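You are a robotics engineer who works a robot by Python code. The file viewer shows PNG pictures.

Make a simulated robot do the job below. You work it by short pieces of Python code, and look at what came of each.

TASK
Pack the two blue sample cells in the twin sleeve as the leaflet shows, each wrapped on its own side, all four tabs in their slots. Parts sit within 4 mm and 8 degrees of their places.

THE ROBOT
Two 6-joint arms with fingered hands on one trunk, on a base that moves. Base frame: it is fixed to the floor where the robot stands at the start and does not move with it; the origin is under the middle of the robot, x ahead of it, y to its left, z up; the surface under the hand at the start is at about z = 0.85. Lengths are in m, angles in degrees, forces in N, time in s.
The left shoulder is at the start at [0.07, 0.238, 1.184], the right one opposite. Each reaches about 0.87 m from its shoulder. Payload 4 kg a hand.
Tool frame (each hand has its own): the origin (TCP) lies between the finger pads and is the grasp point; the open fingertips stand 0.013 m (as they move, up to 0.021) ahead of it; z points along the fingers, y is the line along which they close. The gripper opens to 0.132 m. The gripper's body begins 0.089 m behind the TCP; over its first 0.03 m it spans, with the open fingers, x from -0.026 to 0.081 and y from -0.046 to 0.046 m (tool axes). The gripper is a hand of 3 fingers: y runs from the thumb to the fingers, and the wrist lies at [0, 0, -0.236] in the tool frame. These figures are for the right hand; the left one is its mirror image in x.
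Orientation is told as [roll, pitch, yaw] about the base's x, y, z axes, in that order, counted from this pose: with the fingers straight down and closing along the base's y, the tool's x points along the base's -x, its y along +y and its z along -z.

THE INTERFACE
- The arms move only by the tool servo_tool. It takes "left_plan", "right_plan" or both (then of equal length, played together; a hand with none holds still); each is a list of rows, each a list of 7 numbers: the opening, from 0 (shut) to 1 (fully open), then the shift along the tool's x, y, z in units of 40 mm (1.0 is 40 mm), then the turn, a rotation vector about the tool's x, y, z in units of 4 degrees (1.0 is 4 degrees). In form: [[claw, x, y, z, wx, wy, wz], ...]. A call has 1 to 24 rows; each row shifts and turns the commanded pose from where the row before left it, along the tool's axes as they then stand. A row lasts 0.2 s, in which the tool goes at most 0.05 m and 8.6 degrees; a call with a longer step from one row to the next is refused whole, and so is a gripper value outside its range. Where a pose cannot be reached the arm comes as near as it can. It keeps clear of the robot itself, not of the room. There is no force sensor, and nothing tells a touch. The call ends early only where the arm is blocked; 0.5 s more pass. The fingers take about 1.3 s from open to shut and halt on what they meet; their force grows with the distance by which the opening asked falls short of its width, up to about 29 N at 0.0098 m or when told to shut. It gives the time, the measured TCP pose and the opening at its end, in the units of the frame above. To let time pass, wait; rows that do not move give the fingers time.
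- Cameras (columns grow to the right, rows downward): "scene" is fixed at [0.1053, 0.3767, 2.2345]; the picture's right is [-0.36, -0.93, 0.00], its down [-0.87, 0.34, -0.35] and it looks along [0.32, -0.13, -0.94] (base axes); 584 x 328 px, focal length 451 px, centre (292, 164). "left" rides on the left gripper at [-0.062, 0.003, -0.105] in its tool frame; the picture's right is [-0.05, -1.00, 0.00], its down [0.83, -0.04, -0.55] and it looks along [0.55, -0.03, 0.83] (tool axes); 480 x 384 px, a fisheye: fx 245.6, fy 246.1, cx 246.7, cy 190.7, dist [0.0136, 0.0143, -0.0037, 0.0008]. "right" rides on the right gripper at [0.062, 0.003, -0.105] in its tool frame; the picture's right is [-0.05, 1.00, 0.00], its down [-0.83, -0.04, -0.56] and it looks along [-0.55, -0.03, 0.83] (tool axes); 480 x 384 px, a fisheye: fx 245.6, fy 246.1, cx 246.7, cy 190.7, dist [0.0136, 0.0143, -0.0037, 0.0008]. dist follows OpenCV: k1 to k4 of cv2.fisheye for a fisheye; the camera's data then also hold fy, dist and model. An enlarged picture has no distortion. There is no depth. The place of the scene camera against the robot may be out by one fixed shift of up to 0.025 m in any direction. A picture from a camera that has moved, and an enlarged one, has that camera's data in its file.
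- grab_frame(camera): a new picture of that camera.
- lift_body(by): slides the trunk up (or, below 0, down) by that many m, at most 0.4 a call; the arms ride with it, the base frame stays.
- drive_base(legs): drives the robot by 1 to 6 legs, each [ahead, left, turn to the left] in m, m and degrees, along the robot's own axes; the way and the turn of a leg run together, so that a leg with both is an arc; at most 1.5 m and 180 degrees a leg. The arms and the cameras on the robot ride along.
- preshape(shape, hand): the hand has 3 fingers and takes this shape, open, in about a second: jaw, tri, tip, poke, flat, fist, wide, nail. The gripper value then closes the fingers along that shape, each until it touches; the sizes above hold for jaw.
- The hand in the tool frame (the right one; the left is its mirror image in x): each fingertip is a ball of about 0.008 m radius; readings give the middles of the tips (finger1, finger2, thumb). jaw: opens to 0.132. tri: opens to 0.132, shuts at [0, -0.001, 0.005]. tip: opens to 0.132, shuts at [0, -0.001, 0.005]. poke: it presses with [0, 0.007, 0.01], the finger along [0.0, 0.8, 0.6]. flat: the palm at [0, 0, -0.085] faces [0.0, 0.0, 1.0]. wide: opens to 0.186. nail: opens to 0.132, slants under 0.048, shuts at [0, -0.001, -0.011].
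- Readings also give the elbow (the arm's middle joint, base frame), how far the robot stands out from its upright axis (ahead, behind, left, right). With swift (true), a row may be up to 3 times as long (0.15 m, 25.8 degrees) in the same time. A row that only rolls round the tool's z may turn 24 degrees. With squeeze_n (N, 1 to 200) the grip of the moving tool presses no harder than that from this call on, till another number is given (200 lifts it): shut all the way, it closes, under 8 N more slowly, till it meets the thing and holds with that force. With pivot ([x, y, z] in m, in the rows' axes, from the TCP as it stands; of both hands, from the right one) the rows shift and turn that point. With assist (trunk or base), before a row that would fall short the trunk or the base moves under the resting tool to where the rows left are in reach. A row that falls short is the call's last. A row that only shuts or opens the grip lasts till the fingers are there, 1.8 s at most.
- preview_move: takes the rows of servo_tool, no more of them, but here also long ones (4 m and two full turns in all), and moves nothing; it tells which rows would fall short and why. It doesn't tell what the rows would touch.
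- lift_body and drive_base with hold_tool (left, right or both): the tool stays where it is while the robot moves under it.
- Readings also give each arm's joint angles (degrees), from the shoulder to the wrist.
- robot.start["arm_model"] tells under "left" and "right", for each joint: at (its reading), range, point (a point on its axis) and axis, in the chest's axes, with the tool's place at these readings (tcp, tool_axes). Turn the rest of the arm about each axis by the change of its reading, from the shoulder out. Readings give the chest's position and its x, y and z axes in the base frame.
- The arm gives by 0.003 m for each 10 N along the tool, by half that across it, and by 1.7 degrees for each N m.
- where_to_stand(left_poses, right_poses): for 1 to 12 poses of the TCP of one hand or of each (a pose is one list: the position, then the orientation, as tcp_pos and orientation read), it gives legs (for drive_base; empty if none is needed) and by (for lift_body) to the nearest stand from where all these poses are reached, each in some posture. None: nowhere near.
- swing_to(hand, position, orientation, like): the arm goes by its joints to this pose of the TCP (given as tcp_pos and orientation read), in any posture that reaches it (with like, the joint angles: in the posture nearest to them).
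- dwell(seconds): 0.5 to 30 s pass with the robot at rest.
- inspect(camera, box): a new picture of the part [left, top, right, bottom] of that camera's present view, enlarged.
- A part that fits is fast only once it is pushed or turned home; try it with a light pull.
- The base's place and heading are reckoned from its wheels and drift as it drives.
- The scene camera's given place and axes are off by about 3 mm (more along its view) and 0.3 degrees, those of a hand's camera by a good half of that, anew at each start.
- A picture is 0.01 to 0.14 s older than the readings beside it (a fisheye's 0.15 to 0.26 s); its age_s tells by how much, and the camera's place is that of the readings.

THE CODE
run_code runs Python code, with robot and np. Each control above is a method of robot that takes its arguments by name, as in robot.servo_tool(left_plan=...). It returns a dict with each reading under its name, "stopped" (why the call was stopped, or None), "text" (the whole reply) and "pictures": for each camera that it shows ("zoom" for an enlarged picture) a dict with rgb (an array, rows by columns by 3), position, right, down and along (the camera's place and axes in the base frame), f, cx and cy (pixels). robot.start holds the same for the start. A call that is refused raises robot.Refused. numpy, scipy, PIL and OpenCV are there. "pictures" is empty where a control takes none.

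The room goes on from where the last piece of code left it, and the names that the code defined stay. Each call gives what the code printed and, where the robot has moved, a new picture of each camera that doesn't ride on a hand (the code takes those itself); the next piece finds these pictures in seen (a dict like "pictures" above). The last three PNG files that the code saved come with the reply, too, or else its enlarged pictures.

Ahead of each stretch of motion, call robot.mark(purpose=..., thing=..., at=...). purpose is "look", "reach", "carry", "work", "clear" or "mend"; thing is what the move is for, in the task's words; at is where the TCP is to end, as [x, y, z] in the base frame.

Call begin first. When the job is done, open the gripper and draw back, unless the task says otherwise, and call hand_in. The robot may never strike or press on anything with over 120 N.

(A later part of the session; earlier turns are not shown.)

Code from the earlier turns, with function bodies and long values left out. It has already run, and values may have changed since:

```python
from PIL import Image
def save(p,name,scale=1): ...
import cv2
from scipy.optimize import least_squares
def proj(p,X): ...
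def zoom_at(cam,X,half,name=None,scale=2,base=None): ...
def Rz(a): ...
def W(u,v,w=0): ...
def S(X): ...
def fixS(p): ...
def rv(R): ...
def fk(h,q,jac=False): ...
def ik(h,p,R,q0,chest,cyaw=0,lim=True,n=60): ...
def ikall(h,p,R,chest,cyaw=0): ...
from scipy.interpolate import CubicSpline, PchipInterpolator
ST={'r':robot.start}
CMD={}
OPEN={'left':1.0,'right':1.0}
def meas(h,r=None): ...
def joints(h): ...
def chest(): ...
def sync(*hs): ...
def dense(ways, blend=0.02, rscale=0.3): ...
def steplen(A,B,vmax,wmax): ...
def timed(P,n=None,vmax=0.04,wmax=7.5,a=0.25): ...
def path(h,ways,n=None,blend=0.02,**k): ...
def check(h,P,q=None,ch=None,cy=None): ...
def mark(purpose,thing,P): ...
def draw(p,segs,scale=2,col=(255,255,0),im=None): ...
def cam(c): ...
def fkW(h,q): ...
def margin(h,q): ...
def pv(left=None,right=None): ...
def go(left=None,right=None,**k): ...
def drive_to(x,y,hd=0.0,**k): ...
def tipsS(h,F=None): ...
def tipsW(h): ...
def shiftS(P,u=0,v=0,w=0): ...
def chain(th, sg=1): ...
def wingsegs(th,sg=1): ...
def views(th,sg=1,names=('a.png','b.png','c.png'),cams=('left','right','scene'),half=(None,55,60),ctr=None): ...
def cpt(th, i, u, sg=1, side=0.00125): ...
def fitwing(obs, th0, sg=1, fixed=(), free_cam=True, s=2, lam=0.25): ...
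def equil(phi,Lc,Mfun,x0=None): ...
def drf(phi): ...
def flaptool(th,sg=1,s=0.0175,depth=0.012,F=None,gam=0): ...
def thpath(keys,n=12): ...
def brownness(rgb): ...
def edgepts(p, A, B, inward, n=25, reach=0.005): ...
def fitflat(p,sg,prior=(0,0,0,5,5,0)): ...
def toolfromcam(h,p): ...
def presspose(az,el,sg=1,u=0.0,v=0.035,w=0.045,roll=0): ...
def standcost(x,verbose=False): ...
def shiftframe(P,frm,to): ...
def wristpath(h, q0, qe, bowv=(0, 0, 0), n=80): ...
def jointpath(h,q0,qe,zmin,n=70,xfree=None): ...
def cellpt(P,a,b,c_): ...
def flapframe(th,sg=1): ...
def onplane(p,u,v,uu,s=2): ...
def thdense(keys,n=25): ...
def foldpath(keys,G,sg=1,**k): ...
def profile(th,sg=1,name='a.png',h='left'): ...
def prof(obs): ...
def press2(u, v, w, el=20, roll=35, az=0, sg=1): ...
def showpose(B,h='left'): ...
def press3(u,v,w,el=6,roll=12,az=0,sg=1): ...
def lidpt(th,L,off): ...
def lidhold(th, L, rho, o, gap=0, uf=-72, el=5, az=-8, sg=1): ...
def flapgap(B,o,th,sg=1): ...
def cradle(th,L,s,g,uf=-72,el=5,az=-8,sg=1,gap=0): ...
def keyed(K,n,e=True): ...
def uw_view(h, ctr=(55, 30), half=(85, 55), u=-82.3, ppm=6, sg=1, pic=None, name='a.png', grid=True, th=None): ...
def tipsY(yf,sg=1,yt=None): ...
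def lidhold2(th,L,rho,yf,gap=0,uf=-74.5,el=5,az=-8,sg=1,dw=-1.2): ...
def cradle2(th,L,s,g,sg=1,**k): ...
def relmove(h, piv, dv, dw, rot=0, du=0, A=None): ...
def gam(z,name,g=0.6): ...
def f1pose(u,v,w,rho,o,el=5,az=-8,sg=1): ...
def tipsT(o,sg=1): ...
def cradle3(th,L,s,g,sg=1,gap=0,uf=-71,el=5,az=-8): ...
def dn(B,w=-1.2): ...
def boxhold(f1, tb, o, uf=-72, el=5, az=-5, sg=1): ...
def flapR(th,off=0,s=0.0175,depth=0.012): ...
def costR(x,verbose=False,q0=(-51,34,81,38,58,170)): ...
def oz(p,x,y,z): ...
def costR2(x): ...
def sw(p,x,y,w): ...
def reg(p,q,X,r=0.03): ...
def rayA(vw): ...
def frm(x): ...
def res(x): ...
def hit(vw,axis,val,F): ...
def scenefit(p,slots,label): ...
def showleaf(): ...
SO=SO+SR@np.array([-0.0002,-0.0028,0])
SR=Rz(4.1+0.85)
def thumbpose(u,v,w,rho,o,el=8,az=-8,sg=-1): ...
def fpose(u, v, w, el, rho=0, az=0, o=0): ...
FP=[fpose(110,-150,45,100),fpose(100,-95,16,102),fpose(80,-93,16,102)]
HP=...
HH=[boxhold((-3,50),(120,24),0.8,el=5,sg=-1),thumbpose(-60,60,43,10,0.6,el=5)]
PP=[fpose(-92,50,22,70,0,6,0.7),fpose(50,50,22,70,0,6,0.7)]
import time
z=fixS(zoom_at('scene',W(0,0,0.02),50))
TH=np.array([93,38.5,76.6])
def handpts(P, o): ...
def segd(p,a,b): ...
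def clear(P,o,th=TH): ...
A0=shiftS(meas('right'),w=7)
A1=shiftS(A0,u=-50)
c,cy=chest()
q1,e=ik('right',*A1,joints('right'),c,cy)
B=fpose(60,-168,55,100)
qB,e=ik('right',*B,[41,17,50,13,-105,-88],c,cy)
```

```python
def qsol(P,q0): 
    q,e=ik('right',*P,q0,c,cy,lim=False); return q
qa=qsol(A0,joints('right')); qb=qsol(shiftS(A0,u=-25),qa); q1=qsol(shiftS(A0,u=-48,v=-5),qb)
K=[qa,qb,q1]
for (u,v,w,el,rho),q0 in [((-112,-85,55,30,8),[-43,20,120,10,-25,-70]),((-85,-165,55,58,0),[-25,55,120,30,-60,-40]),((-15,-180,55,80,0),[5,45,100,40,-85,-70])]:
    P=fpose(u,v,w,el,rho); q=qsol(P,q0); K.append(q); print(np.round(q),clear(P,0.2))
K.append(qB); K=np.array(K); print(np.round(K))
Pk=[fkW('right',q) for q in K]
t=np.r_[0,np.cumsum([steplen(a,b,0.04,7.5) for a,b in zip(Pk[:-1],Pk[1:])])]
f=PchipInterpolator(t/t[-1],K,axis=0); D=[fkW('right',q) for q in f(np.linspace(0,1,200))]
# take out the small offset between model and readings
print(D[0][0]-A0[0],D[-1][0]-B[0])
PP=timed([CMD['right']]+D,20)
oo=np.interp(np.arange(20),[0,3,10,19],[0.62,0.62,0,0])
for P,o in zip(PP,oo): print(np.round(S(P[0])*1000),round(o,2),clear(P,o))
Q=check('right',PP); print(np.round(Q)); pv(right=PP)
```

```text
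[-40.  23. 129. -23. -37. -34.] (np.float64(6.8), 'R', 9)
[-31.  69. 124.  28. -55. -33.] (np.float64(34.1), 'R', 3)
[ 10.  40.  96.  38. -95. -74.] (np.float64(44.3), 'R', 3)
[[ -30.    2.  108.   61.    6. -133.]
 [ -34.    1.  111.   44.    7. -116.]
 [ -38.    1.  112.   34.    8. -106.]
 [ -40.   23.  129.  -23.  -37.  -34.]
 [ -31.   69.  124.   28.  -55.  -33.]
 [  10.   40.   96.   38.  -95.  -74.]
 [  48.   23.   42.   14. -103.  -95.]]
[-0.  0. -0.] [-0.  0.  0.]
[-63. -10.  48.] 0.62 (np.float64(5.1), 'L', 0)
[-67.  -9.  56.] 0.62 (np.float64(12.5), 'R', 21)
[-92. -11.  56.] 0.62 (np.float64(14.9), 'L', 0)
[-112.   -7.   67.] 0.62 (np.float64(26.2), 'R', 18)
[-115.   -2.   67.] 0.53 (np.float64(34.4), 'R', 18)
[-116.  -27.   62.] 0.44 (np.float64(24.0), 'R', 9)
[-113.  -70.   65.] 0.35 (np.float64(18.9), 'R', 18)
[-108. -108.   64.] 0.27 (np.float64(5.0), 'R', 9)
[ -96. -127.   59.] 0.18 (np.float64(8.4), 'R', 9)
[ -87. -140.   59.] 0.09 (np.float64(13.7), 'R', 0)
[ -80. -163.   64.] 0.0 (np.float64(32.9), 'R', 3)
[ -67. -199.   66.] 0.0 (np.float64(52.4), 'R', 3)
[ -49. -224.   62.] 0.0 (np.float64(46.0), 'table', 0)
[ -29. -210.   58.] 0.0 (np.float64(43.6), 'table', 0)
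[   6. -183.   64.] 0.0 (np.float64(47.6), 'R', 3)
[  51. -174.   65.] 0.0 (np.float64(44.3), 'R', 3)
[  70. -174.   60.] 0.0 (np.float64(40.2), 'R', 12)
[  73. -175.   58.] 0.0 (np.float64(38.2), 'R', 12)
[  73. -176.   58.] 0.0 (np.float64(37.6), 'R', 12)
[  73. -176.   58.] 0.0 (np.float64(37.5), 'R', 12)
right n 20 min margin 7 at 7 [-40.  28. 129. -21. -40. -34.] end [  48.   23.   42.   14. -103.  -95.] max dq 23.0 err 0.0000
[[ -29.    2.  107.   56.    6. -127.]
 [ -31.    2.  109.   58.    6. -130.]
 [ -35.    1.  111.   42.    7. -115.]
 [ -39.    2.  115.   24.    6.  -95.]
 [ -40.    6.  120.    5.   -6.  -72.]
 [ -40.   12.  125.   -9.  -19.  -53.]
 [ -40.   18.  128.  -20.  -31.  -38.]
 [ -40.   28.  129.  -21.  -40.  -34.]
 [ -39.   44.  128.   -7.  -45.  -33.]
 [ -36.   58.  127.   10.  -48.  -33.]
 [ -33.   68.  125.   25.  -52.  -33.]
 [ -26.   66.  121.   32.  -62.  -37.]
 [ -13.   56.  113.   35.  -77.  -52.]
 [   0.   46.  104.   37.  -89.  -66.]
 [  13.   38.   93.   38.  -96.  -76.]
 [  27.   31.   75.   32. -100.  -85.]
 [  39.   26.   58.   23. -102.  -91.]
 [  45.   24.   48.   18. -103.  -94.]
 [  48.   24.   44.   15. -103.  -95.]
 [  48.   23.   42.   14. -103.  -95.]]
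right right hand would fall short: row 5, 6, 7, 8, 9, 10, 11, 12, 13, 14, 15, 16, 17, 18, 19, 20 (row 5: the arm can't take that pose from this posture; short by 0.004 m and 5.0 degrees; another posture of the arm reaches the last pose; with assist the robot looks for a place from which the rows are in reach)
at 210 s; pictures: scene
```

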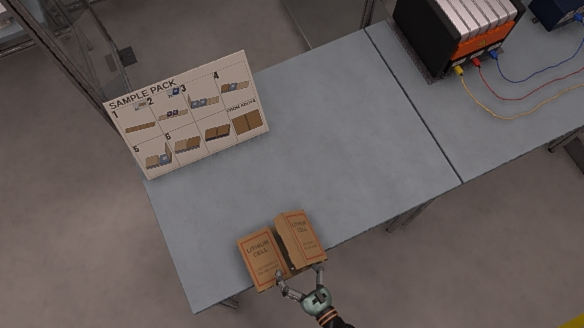

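```python
def jp2(q0,qe,oo,cl=20,n=120,th=TH,c=None,cy=None,idx=(0,1,2,4)):
    if c is None: c,cy=chest()
    idx=list(idx); m=len(idx)
    def Qs(x,ss):
        Q=q0+np.outer(ss,qe-q0)
        for k in range(3): Q[:,idx]+=np.outer(np.sin((k+1)*np.pi*ss),x[k*m:(k+1)*m])
        return Q
    def F(q):
        a,b=fk('right',q)[:2]; return Rz(cy)@a+c,Rz(cy)@b
    ss=np.linspace(0,1,21)
    def clr(P,o):
        H=handpts(P,o); C=np.array([h[0] for h in H]); r=np.array([h[1] for h in H]); d=[]
        for ch in (chain(th,-1)*1000,chain([90,90,90],1)*1000):
            for a,b in zip(ch[:-1],ch[1:]):
                e=b-a; t=np.clip((C[:,1:]-a)@e/(e@e),0,1); d.append(np.hypot(np.maximum(0,abs(C[:,0])-82.3),np.linalg.norm(C[:,1:]-a-np.outer(t,e),axis=1))-r)
        d.append(np.hypot(np.maximum(0,-55-C[:,0]),np.maximum(0,C[:,2]))-r)
        return np.min(d)
    def res(x):
        Q=Qs(x,ss); PP=[F(q) for q in Q]; P=np.array([p for p,R in PP])
        return np.r_[np.diff(P,axis=0).ravel()*10,[np.linalg.norm(rv(a[1].T@b[1]))*1.0 for a,b in zip(PP[:-1],PP[1:])],[max(0,cl-clr(p,oo(s)))*0.1 for p,s in zip(PP[1:-1],ss[1:-1])],[max(0,4-margin('right',q))*0.2 for q in Q],x*0.004]
    x=least_squares(res,np.zeros(3*m),x_scale=10,max_nfev=40).x
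    return [F(q) for q in Qs(x,np.linspace(0,1,n))]
q1=qsol(shiftS(A0,u=-55,v=-3),qb); print(np.round(q1))
D2=jp2(q1,qB,lambda s:max(0,0.62*(1-2.5*s)))
D=dense([CMD['right'],A0,D2[0]],0.006)+D2[1:]
PP=timed(D,22)
oo=np.interp(np.arange(22),[0,3,10,21],[0.62,0.62,0,0])
for P,o in zip(PP,oo): print(np.round(S(P[0])*1000),round(o,2),clear(P,o))
Q=check('right',PP); print(np.round(Q)); pv(right=PP)
```

```text
[ -39.    0.  113.   29.    9. -102.]
[-63. -10.  50.] 0.62 (np.float64(6.9), 'L', 0)
[-76. -10.  56.] 0.62 (np.float64(12.4), 'L', 0)
[-111.  -12.   56.] 0.62 (np.float64(28.3), 'L', 0)
[-113.  -24.   13.] 0.62 (np.float64(20.3), 'L', 9)
[-104.  -60.  -47.] 0.53 (np.float64(35.4), 'L', 9)
[ -99. -107. -106.] 0.44 (np.float64(86.4), 'R', 24)
[-111.  -66. -153.] 0.35 (np.float64(96.9), 'R', 27)
[-105.    9. -152.] 0.27 (np.float64(89.2), 'L', 29)
[ -78.   77. -128.] 0.18 (np.float64(52.2), 'L', 27)
[-32. 124. -90.] 0.09 (np.float64(-104.4), 'table', 18)
[ 29. 138. -48.] 0.0 (np.float64(-63.0), 'table', 0)
[ 91. 115. -10.] 0.0 (np.float64(-26.4), 'table', 0)
[144.  70.  23.] 0.0 (np.float64(-8.4), 'R', 27)
[185.  13.  54.] 0.0 (np.float64(-10.6), 'R', 31)
[214. -52.  83.] 0.0 (np.float64(14.9), 'R', 31)
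[ 224. -124.  107.] 0.0 (np.float64(83.3), 'R', 31)
[ 200. -187.  109.] 0.0 (np.float64(93.1), 'table', 0)
[ 155. -199.   89.] 0.0 (np.float64(75.2), 'table', 0)
[ 115. -191.   72.] 0.0 (np.float64(59.8), 'table', 0)
[  89. -182.   62.] 0.0 (np.float64(46.5), 'R', 3)
[  77. -178.   59.] 0.0 (np.float64(40.0), 'R', 12)
[  73. -176.   58.] 0.0 (np.float64(37.5), 'R', 12)
right n 22 min margin 4 at 9 [ -6.  -5.  86.  22. -37. -99.] end [  48.   23.   42.   14. -103.  -95.] max dq 20.0 err 0.0002
[[ -30.    2.  107.   57.    6. -128.]
 [ -32.    2.  110.   52.    6. -124.]
 [ -38.    0.  112.   32.    8. -105.]
 [ -37.    6.  107.   29.    6. -102.]
 [ -33.   15.   99.   33.    1. -107.]
 [ -28.   20.   91.   26.   -7. -101.]
 [ -23.   13.   87.   25.  -19. -100.]
 [ -19.    5.   87.   24.  -26. -100.]
 [ -14.   -2.   87.   23.  -32.  -99.]
 [  -6.   -5.   86.   22.  -37.  -99.]
 [   3.   -4.   83.   21.  -42.  -98.]
 [  12.   -0.   79.   20.  -46.  -98.]
 [  20.    5.   75.   19.  -50.  -97.]
 [  27.   10.   70.   19.  -54.  -97.]
 [  34.   15.   65.   18.  -59.  -97.]
 [  40.   21.   60.   17.  -66.  -96.]
 [  45.   25.   53.   16.  -77.  -96.]
 [  48.   26.   48.   15.  -87.  -95.]
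 [  48.   25.   45.   15.  -95.  -95.]
 [  48.   24.   43.   14. -100.  -95.]
 [  48.   23.   43.   14. -102.  -95.]
 [  48.   23.   42.   14. -103.  -95.]]
right every row is in reach
at 210 s; pictures: scene
```

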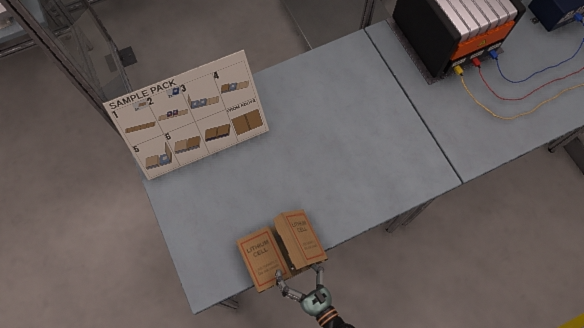

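```python
def clr(P,o,th=TH):
    H=handpts(P,o); C=np.array([h[0] for h in H]); r=np.array([h[1] for h in H]); d=[]
    for ch in (chain(th,-1)*1000,chain([90,90,90],1)*1000):
        for a,b in zip(ch[:-1],ch[1:]):
            e=b-a; t=np.clip((C[:,1:]-a)@e/(e@e),0,1); d.append(np.hypot(np.maximum(0,abs(C[:,0])-82.3),np.linalg.norm(C[:,1:]-a-np.outer(t,e),axis=1))-r)
    d.append(np.maximum(-55-C[:,0],C[:,2])-r)
    return np.min(d)
def jp3(Q0,oo,cl=20,N=16,c=None,cy=None,wmin=45):
    if c is None: c,cy=chest()
    Q0=np.array(Q0,float); t=np.r_[0,np.cumsum(np.abs(np.diff(Q0,axis=0)).max(1))]; ss=np.linspace(0,1,N)
    Qi=np.array([np.interp(ss*t[-1],t,Q0[:,j]) for j in range(6)]).T
    def F(q):
        a,b=fk('right',q)[:2]; return Rz(cy)@a+c,Rz(cy)@b
    def res(x):
        Q=np.vstack([Qi[0],x.reshape(-1,6),Qi[-1]]); PP=[F(q) for q in Q]; P=np.array([p for p,R in PP]); dq=np.diff(Q,axis=0); q5=(Q[1:,4]+Q[:-1,4])/2
        return np.r_[np.diff(P,axis=0).ravel()*10,np.diff(P,2,axis=0).ravel()*15,np.concatenate([rv(a[1].T@b[1])*2.5 for a,b in zip(PP[:-1],PP[1:])]),[max(0,cl-clr(p,oo(s)))*0.1 for p,s in zip(PP[1:-1],ss[1:-1])],[max(0,4-margin('right',q))*0.2 for q in Q],np.maximum(0,wmin-(P[:,2]-SO[2])*1000)*0.05,dq[:,3]*0.3*np.exp(-(q5/12)**2),np.diff(Q,2,axis=0).ravel()*0.03]
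    x=least_squares(res,Qi[1:-1].ravel(),x_scale=10,max_nfev=25).x; Q=np.vstack([Qi[0],x.reshape(-1,6),Qi[-1]])
    from scipy.interpolate import CubicSpline
    return [F(q) for q in CubicSpline(ss,Q,axis=0)(np.linspace(0,1,150))]
t0=time.time()
D2=jp3([q1,[-43,15,120,29,-12,-95],[-31,60,124,28,-55,-45],K[5],qB],lambda s:max(0,0.62*(1-2.5*s)))
D=dense([CMD['right'],A0,D2[0]],0.006)+D2[1:]
PP=timed(D,22)
oo=np.interp(np.arange(22),[0,3,10,21],[0.62,0.62,0,0])
for P,o in zip(PP,oo): print(np.round(S(P[0])*1000),round(o,2),clear(P,o))
Q=check('right',PP); print(np.round(Q)); pv(right=PP); print(time.time()-t0)
```

```text
[-63. -10.  47.] 0.62 (np.float64(4.2), 'L', 0)
[-66. -10.  55.] 0.62 (np.float64(11.3), 'L', 0)
[-83. -11.  56.] 0.62 (np.float64(12.6), 'L', 0)
[-110.  -12.   56.] 0.62 (np.float64(27.3), 'L', 0)
[-117.  -16.   53.] 0.53 (np.float64(33.6), 'L', 0)
[-115.  -20.   49.] 0.44 (np.float64(33.0), 'L', 0)
[-114.  -26.   46.] 0.35 (np.float64(30.9), 'R', 21)
[-113.  -33.   45.] 0.27 (np.float64(26.3), 'R', 21)
[-113.  -41.   45.] 0.18 (np.float64(23.7), 'R', 21)
[-115.  -52.   47.] 0.09 (np.float64(24.3), 'R', 20)
[-118.  -64.   51.] 0.0 (np.float64(25.7), 'R', 19)
[-121.  -77.   56.] 0.0 (np.float64(21.4), 'R', 9)
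[-123.  -93.   62.] 0.0 (np.float64(18.7), 'R', 9)
[-117. -111.   68.] 0.0 (np.float64(18.1), 'R', 9)
[ -88. -131.   71.] 0.0 (np.float64(18.5), 'R', 12)
[ -52. -145.   68.] 0.0 (np.float64(23.5), 'R', 3)
[ -16. -155.   64.] 0.0 (np.float64(29.3), 'R', 3)
[  18. -164.   60.] 0.0 (np.float64(32.9), 'R', 12)
[  45. -170.   58.] 0.0 (np.float64(34.8), 'R', 12)
[  62. -174.   58.] 0.0 (np.float64(36.1), 'R', 12)
[  70. -175.   58.] 0.0 (np.float64(36.9), 'R', 12)
[  73. -176.   58.] 0.0 (np.float64(37.5), 'R', 12)
right n 22 min margin 7 at 12 [-31.  60. 130.  36. -57. -46.] end [  48.   23.   42.   14. -103.  -95.] max dq 16.0 err 0.0001
[[ -29.    2.  107.   55.    6. -126.]
 [ -30.    2.  108.   59.    6. -130.]
 [ -33.    2.  110.   48.    6. -120.]
 [ -38.    0.  112.   33.    8. -106.]
 [ -39.    6.  114.   29.    5.  -97.]
 [ -39.   14.  116.   31.   -1.  -91.]
 [ -39.   22.  117.   29.   -7.  -81.]
 [ -39.   31.  120.   29.  -13.  -73.]
 [ -38.   39.  122.   28.  -21.  -64.]
 [ -38.   46.  125.   28.  -29.  -57.]
 [ -36.   52.  127.   29.  -38.  -51.]
 [ -34.   57.  129.   32.  -47.  -47.]
 [ -31.   60.  130.   36.  -57.  -46.]
 [ -24.   59.  129.   41.  -68.  -48.]
 [ -12.   51.  121.   45.  -83.  -57.]
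 [   1.   43.  109.   44.  -94.  -67.]
 [  13.   35.   95.   38. -103.  -75.]
 [  25.   30.   79.   31. -107.  -83.]
 [  35.   26.   63.   23. -107.  -89.]
 [  43.   24.   51.   18. -105.  -93.]
 [  47.   24.   45.   15. -104.  -94.]
 [  48.   23.   42.   14. -103.  -95.]]
right every row is in reach
24.842761993408203
at 210 s; pictures: scene
```

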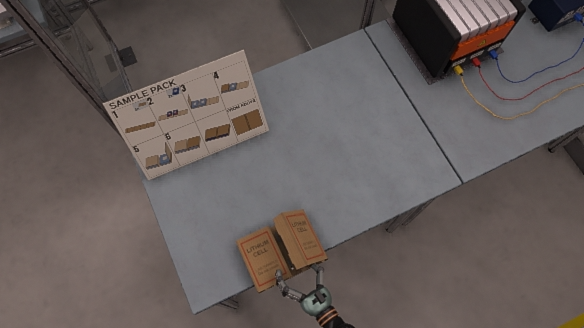

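```python
oo=np.interp(np.arange(22),[0,4,11,21],[0.62,0.62,0,0])
mark('mend','right cell',PP[-1])
r=go(right=PP,ro=oo)
z1=fixS(zoom_at('scene',W(0,0,0.02),50)); save(z1,'a.png',2)
save(cam('right'),'b.png',2)
for X in [(0,0.06,0.035),(0.05,-0.005,0),(-0.02,-0.075,0.07)]: print(reg(z,z1,X))
```

```text
t 212.3 stopped: None chest [-0.2671, 0.4281, 1.3281]
  right [0.2078 0.3002 0.9023] [50.7, -66.4, -29.3] w 0.0607 err mm [-202.6  139.7   -8.5] deg [ 31.6 -78.7  -2. ] q [ -40.   15.  116.   43.    0. -103.]
!! right hand out of reach, approached as far as the arm can row 7 (row 7: the arm can't take that pose from this posture; short by 0.006 m and 7.0 degrees)
(array([ 0.  , -0.03]), 0.06, 0.993)
(array([ 0.03, -0.  ]), 0.04, 0.999)
(array([ 0.09, -0.03]), 0.03, 0.979)
at 212 s; pictures: scene, a.png, b.png
```

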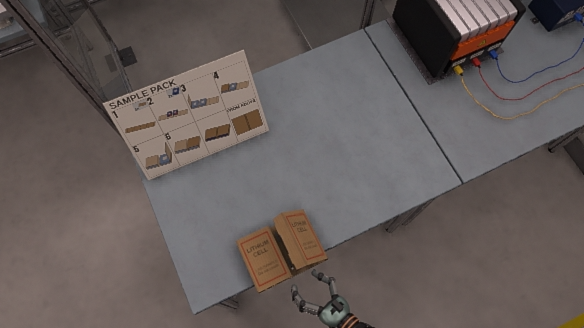

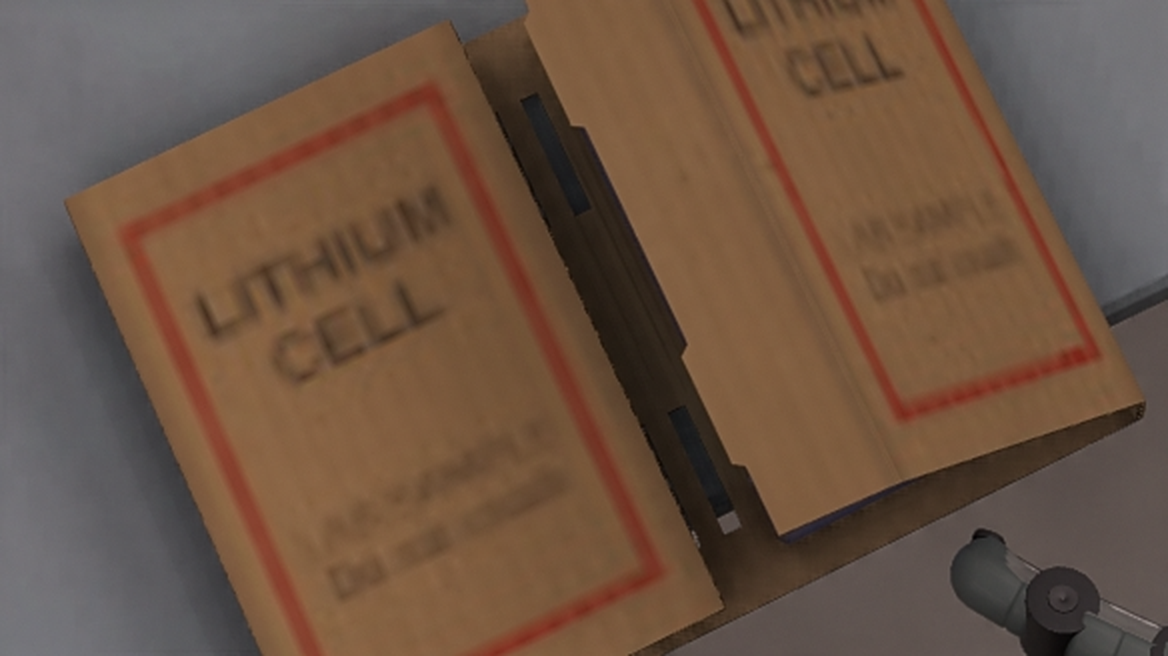

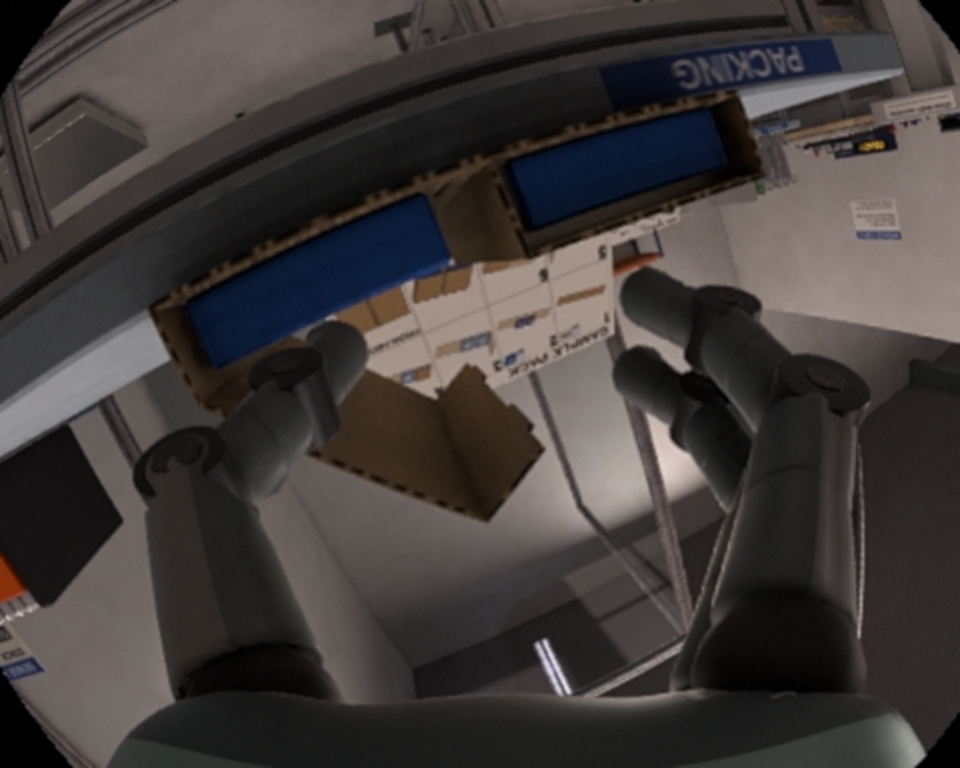

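```python
qn=joints('right'); print(qn); 
Pn=fkW('right',qn); print(Pn[0]-meas('right')[0],np.degrees(rv(Pn[1]@meas('right')[1].T)))
D2=jp3([qn,qn+[0,15,3,0,-14,16],[-31,58,128,40,-57,-48],[1,43,109,44,-94,-67],qB],lambda s:max(0,0.46*(1-3*s)),N=14)
PP=timed([CMD['right']]+D2[3:],18)
oo=np.interp(np.arange(18),[0,5,17],[0.42,0,0])
for P,o in zip(PP,oo): print(np.round(S(P[0])*1000),round(o,2),clear(P,o))
Q=check('right',PP); print(np.round(Q)); pv(right=PP); print(OPEN)
```

```text
[ -40.4   14.7  116.2   43.1    0.2 -102.9]
[-0.0018 -0.003   0.0024] [ 0.093 -0.139  0.002]
[-117.  -21.   49.] 0.42 (np.float64(35.0), 'L', 0)
[-118.  -25.   50.] 0.34 (np.float64(34.6), 'R', 9)
[-117.  -30.   48.] 0.25 (np.float64(32.9), 'R', 21)
[-116.  -37.   46.] 0.17 (np.float64(28.2), 'R', 21)
[-115.  -45.   45.] 0.08 (np.float64(23.9), 'R', 21)
[-115.  -54.   45.] 0.0 (np.float64(22.3), 'R', 21)
[-116.  -65.   45.] 0.0 (np.float64(22.6), 'R', 20)
[-118.  -76.   47.] 0.0 (np.float64(22.9), 'R', 9)
[-121.  -89.   51.] 0.0 (np.float64(19.2), 'R', 9)
[-122. -105.   57.] 0.0 (np.float64(18.2), 'R', 9)
[-107. -127.   64.] 0.0 (np.float64(18.2), 'R', 9)
[ -73. -145.   65.] 0.0 (np.float64(26.6), 'R', 3)
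[ -36. -156.   63.] 0.0 (np.float64(31.7), 'R', 3)
[   2. -165.   60.] 0.0 (np.float64(35.1), 'R', 12)
[  35. -171.   58.] 0.0 (np.float64(36.2), 'R', 12)
[  58. -174.   57.] 0.0 (np.float64(36.7), 'R', 12)
[  69. -176.   58.] 0.0 (np.float64(37.1), 'R', 12)
[  73. -176.   58.] 0.0 (np.float64(37.6), 'R', 12)
right n 18 min margin 8 at 14 [  32.   28.   68.   28. -107.  -88.] end [  48.   23.   42.   14. -103.  -95.] max dq 17.0 err 0.0001
[[ -40.   15.  116.   50.   -1. -110.]
 [ -40.   18.  116.   43.   -1. -100.]
 [ -40.   24.  117.   43.   -4.  -94.]
 [ -40.   33.  118.   43.   -8.  -86.]
 [ -40.   42.  119.   43.  -13.  -77.]
 [ -39.   50.  120.   43.  -19.  -68.]
 [ -38.   57.  122.   43.  -25.  -61.]
 [ -37.   63.  124.   45.  -33.  -56.]
 [ -34.   67.  125.   48.  -42.  -52.]
 [ -30.   68.  125.   51.  -52.  -52.]
 [ -21.   63.  122.   54.  -67.  -56.]
 [  -7.   52.  112.   53.  -84.  -64.]
 [   6.   42.  100.   47.  -96.  -73.]
 [  20.   34.   85.   38. -104.  -81.]
 [  32.   28.   68.   28. -107.  -88.]
 [  41.   25.   53.   20. -106.  -92.]
 [  47.   24.   45.   16. -104.  -94.]
 [  48.   23.   42.   14. -103.  -95.]]
right every row is in reach
{'left': 0.85, 'right': 0.0}
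at 212 s; pictures: scene
```

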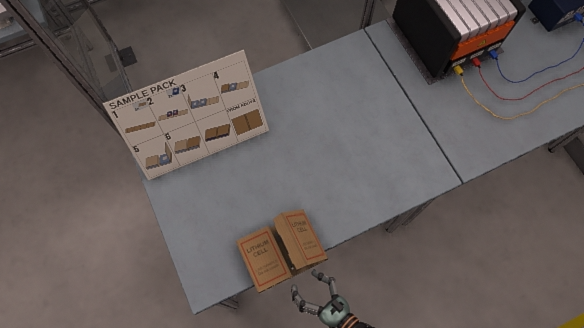

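```python
pnear=cam('right')
mark('mend','right cell',PP[-1])
r=go(right=PP,ro=oo)
save(cam('right'),'b.png',2)
```

```text
t 217.1 stopped: None chest [-0.2643, 0.4285, 1.3271]
  right [0.4124 0.1597 0.912 ] [0.0, 10.0, 4.9] w 0.0 err mm [ 1.9 -0.7  1.2] deg [ 0.   0.  -0.1] q [  47.   24.   45.   16. -104.  -94.]
at 217 s; pictures: scene, b.png
```

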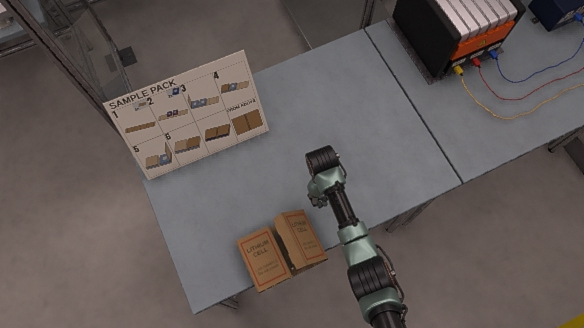

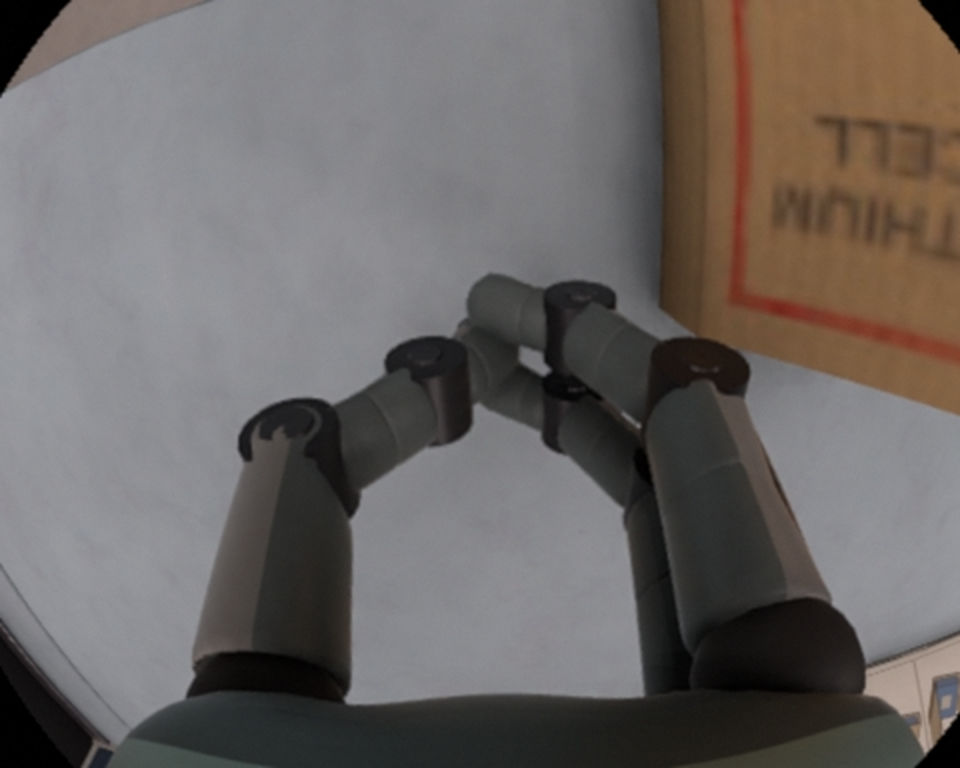

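```python
bx,by,bh=ST['r']['robot x, y, heading']; print(bx,by,bh)
mark('mend','right cell',fpose(96,-97,16,102))
d=Rz(bh)@np.array([0.05,0,0]); r=drive_to(bx+d[0],by+d[1],bh); sync()
print(np.round(tipsS('right'),1))
PP=path('right',[fpose(108,-125,30,101),fpose(97,-97,16,102)],n=7,blend=0.02)
for P in PP: print(np.round(S(P[0])*1000),clear(P,0))
Q=check('right',PP); print(pv(right=PP))
z2=fixS(zoom_at('scene',W(0,0,0.02),50)); save(z2,'a.png',2)
```

```text
-0.2672 0.4283 17.1
t 218.6 stopped: None chest [-0.2167, 0.442, 1.3278]
  left [-0.0058  0.8086  0.903 ] [-25.4, 83.4, 174.2] w 0.1112 err mm [-0.9  0.6 -0.6] deg [-0.   0.2  0.2] q [ -55.   10.  113.   21.   28. -105.]
  right [0.4579 0.1754 0.9116] [0.0, 10.0, 4.9] w 0.0 err mm [-0.1 -1.8  0.8] deg [ 0.   0.  -0.1] q [  47.   24.   46.   16. -105.  -94.]
[-0.2197, 0.4451, 17.1]
[[ 109.7 -164.7   58. ]
 [ 132.4 -163.2   53. ]
 [ 121.1 -168.1   56.5]]
[ 121. -162.   56.] (np.float64(39.3), 'R', 3)
[ 121. -153.   48.] (np.float64(30.0), 'R', 3)
[ 121. -142.   40.] (np.float64(21.9), 'R', 3)
[ 119. -130.   32.] (np.float64(15.5), 'R', 1)
[ 115. -119.   25.] (np.float64(9.8), 'R', 0)
[ 111. -108.   20.] (np.float64(6.1), 'table', 9)
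[ 110. -105.   18.] (np.float64(4.5), 'table', 9)
right n 7 min margin 11 at 0 [  47.   23.   44.   15. -104.  -94.] end [  46.   17.   42.   12. -101.  -90.] max dq 1.0 err 0.0000
right every row is in reach
True
at 219 s; pictures: scene, a.png
```

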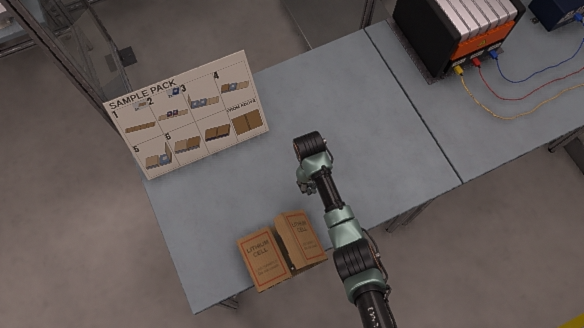

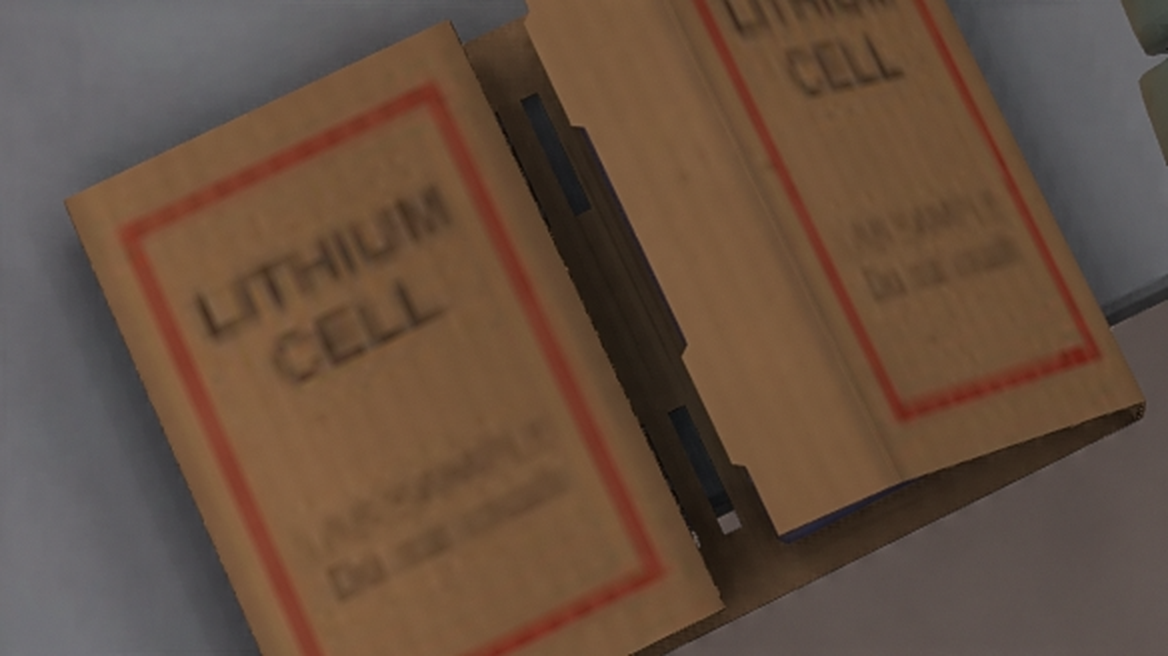

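```python
PP=path('right',[fpose(110,-125,30,101),fpose(97,-98,17,102)],n=7,blend=0.02)
r=go(right=PP)
print(np.round(tipsS('right'),1))
p=cam('right'); 
def cellsegs(cu,cv,yaw=0):
    s=[]; Rr=Rz(yaw)
    for w in (0,26.5):
        q=[W(*((np.array([cu,cv,0])+Rr@np.array([a*74,b*45.5,w]))/1000)) for a,b in ((1,1),(1,-1),(-1,-1),(-1,1),(1,1))]; s+=list(zip(q[:-1],q[1:]))
    return s
Image.fromarray(draw(p,wingsegs(TH,-1))).save('a.png')
zf=zoom_at('right',W(0.08,-0.08,0.02),70); Image.fromarray(draw(zf,wingsegs(TH,-1)+cellsegs(3.2,-60.6)+[(W(.0823,-.112,0),W(.0823,.112,0))])).save('b.png')
z3=fixS(zoom_at('scene',W(0,0,0.02),50)); save(z3,'c.png',2)
```

```text
t 220.4 stopped: None chest [-0.2174, 0.4426, 1.3276]
  right [0.442  0.2333 0.8739] [0.3, 12.2, 4.9] w 0.0 err mm [ 0.7 -0.2  1.5] deg [ 0.3  0.2 -0.1] q [  45.   17.   44.   12. -102.  -90.]
[[  98.9 -105.6   20.7]
 [ 121.3 -104.1   14.9]
 [ 110.2 -109.    18.8]]
at 220 s; pictures: scene, a.png, b.png, c.png
```

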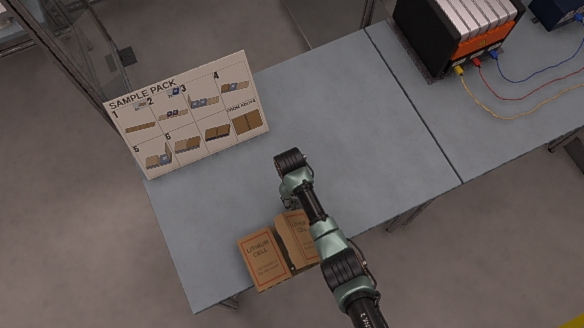

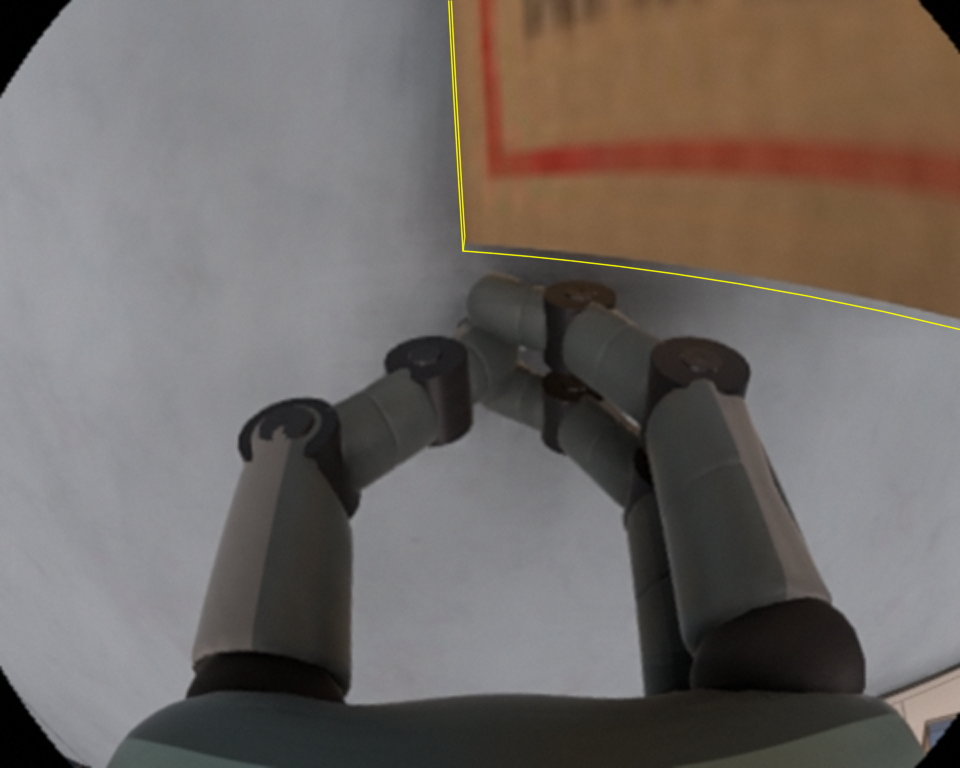

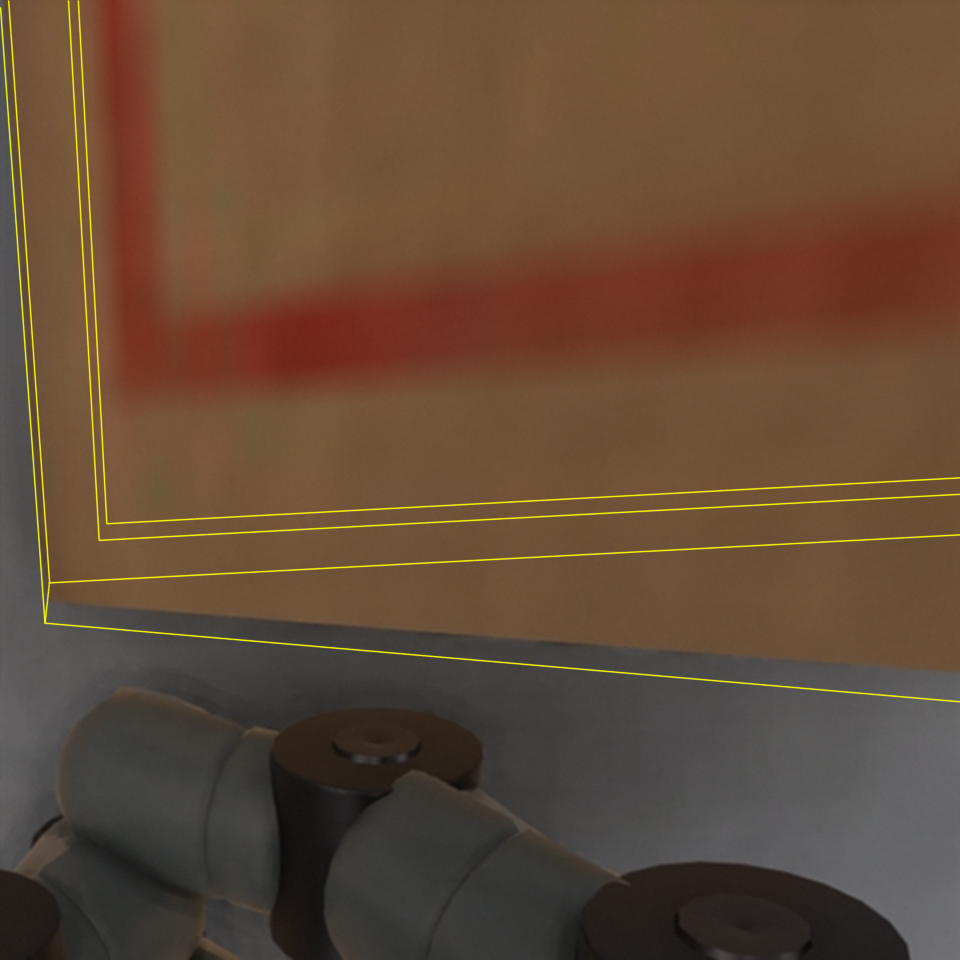

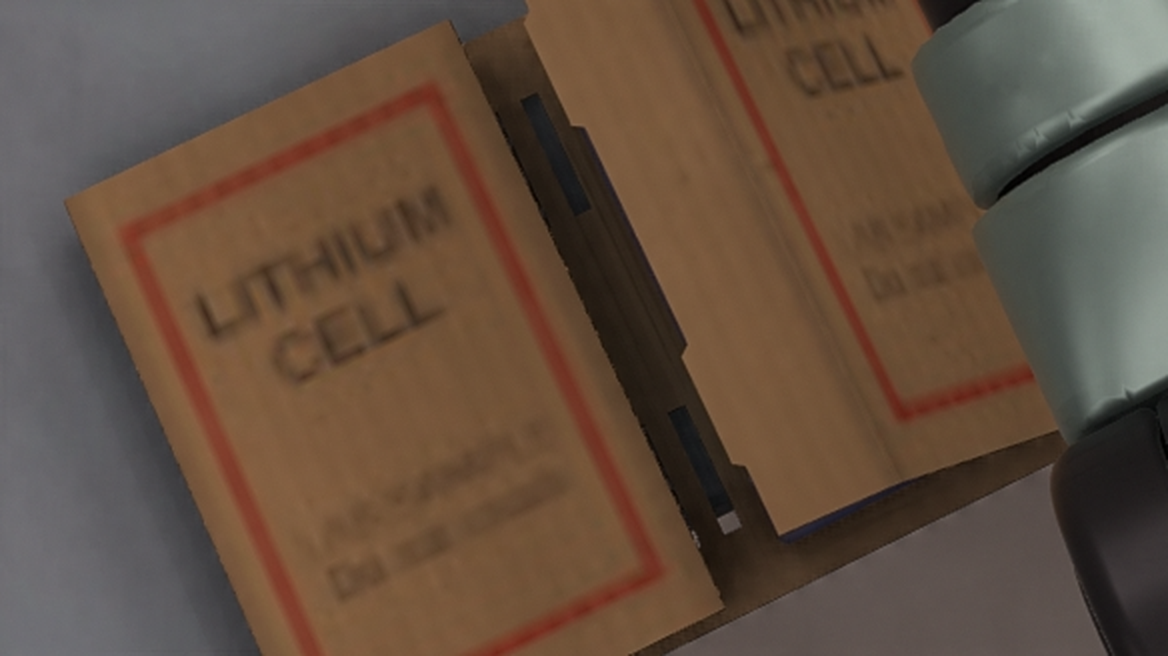

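```python
C0=CMD['right']
PP=[shiftS(C0,-5,3,-2.5),shiftS(C0,-9,4.8,-3.5),shiftS(C0,-12,5.9,-3.5),shiftS(C0,-14,6.6,-3.5),shiftS(C0,-15,7,-3.5)]
mark('mend','right cell',PP[-1])
r=go(right=PP)
print(np.round(tipsS('right'),1))
z4=fixS(zoom_at('scene',W(0,0,0.02),50)); save(z4,'c.png',2)
for X in [(0,0.06,0.035),(0.05,-0.005,0)]: print(reg(z3,z4,X))
def near(z,name=None):
    # rectified strip at the level of the cell's top, 10 px per mm
    u=np.arange(-50,-90,-0.1); v=np.arange(5,-65,-0.1); V,U=np.meshgrid(v,u); X=SO+np.stack([U,V,0*U+24.5],-1).reshape(-1,3)/1000@SR.T
    uv=proj(z,X).reshape(len(u),len(v),2).astype(np.float32)-0.5; im=cv2.remap(z['rgb'],uv[...,0],uv[...,1],cv2.INTER_CUBIC); im=(255*(im/255.)**0.55).astype(np.uint8)
    for a in range(-55,-90,-5): cv2.line(im,(0,(-50-a)*10),(10,(-50-a)*10),(255,255,0)); cv2.putText(im,str(a),(12,(-50-a)*10+4),0,0.4,(255,255,0))
    for a in range(0,-65,-5): cv2.line(im,((5-a)*10,390),((5-a)*10,400),(255,255,0)); cv2.putText(im,str(a),((5-a)*10-12,385),0,0.4,(255,255,0))
    return im
Image.fromarray(np.vstack([near(z3),near(z4)])).save('a.png'); save(cam('right'),'b.png',2)
```

```text
t 221.7 stopped: None chest [-0.2173, 0.4425, 1.3276]
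  right [0.4261 0.2383 0.869 ] [0.3, 12.1, 4.9] w 0.0 err mm [ 0.3 -0.8  0.1] deg [ 0.3  0.1 -0.1] q [  40.   17.   51.   14. -105.  -88.]
[[  83.4  -99.2   15.8]
 [ 105.9  -97.8   10. ]
 [  94.8 -102.7   13.9]]
(array([0.03, 0.02]), -0.04, 0.989)
(array([-0.  , -0.01]), -0.03, 0.999)
at 222 s; pictures: scene, c.png, a.png, b.png
```

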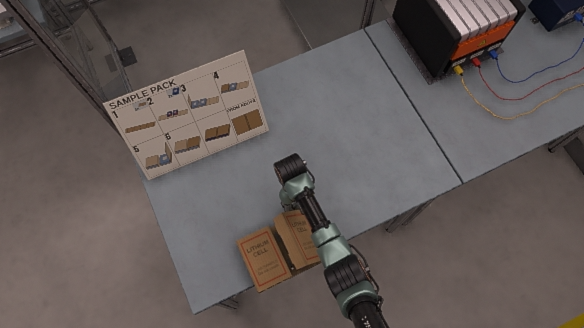

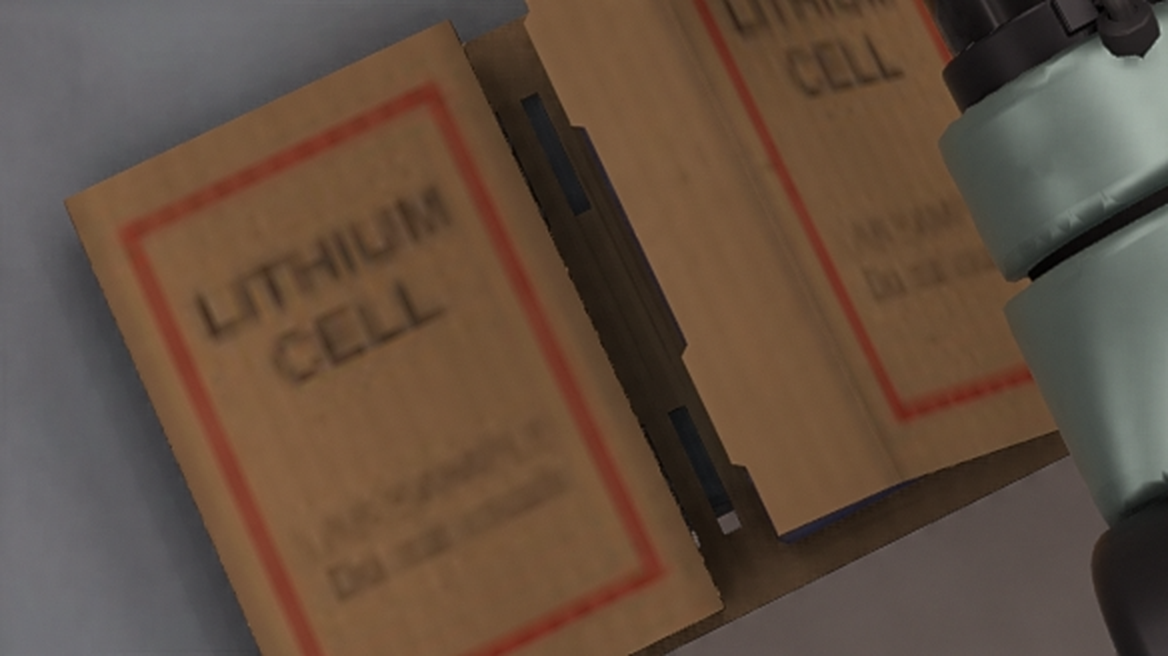

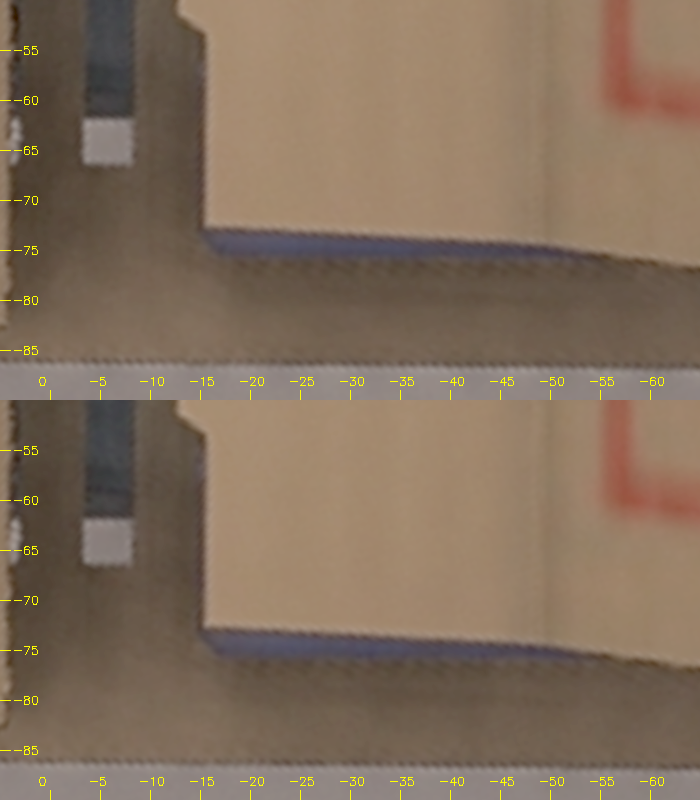

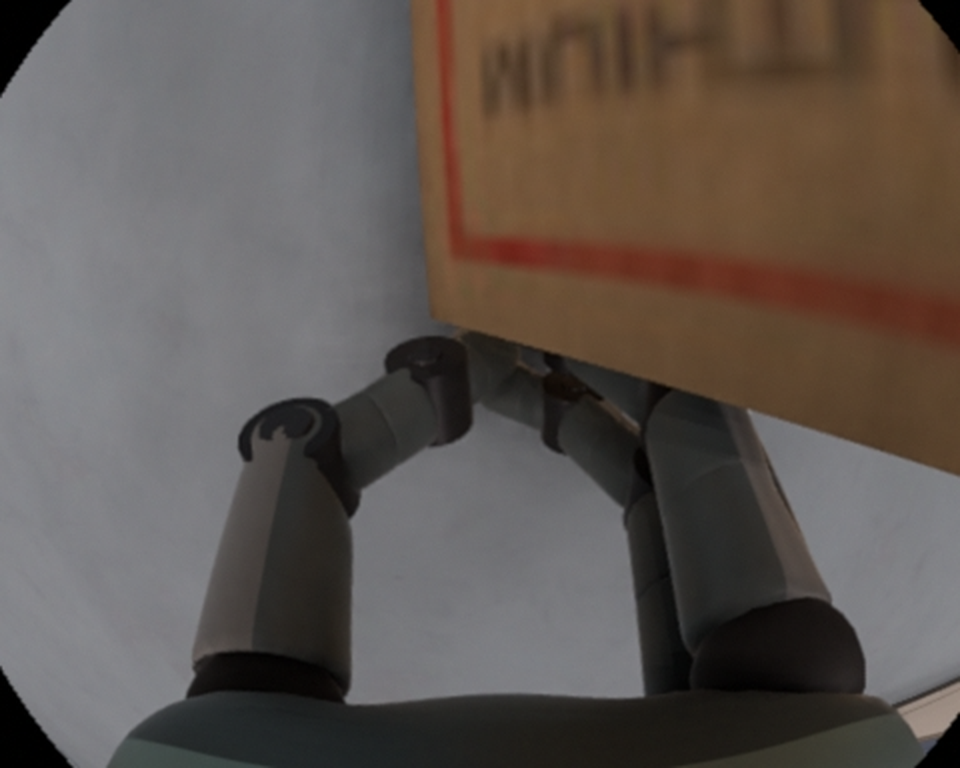

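```python
C0=CMD['right']
PP=[shiftS(C0,-1.2,0.6,0),shiftS(C0,-2.3,1.1,0),shiftS(C0,-3,1.4,0)]
r=go(right=PP)
print(np.round(tipsS('right'),1))
z5=fixS(zoom_at('scene',W(0,0,0.02),50)); save(z5,'c.png',2)
for X in [(0,0.06,0.035),(0.05,-0.005,0)]: print(reg(z3,z5,X))
Image.fromarray(np.vstack([near(z3),near(z5)])).save('a.png'); save(cam('right'),'b.png',2)
```

```text
t 222.5 stopped: None chest [-0.2169, 0.4424, 1.3276]
  right [0.4245 0.2399 0.8695] [0.3, 12.1, 4.9] w 0.0 err mm [ 1.8 -0.4  0.6] deg [ 0.3  0.1 -0.1] q [  40.   17.   52.   14. -105.  -88.]
[[  81.2  -97.7   14.4]
 [ 104.5  -96.    10.5]
 [  93.3 -100.9   14.4]]
(array([0.01, 0.04]), -0.1, 0.981)
(array([-0.06, -0.03]), -0.07, 0.997)
at 223 s; pictures: scene, c.png, a.png, b.png
```

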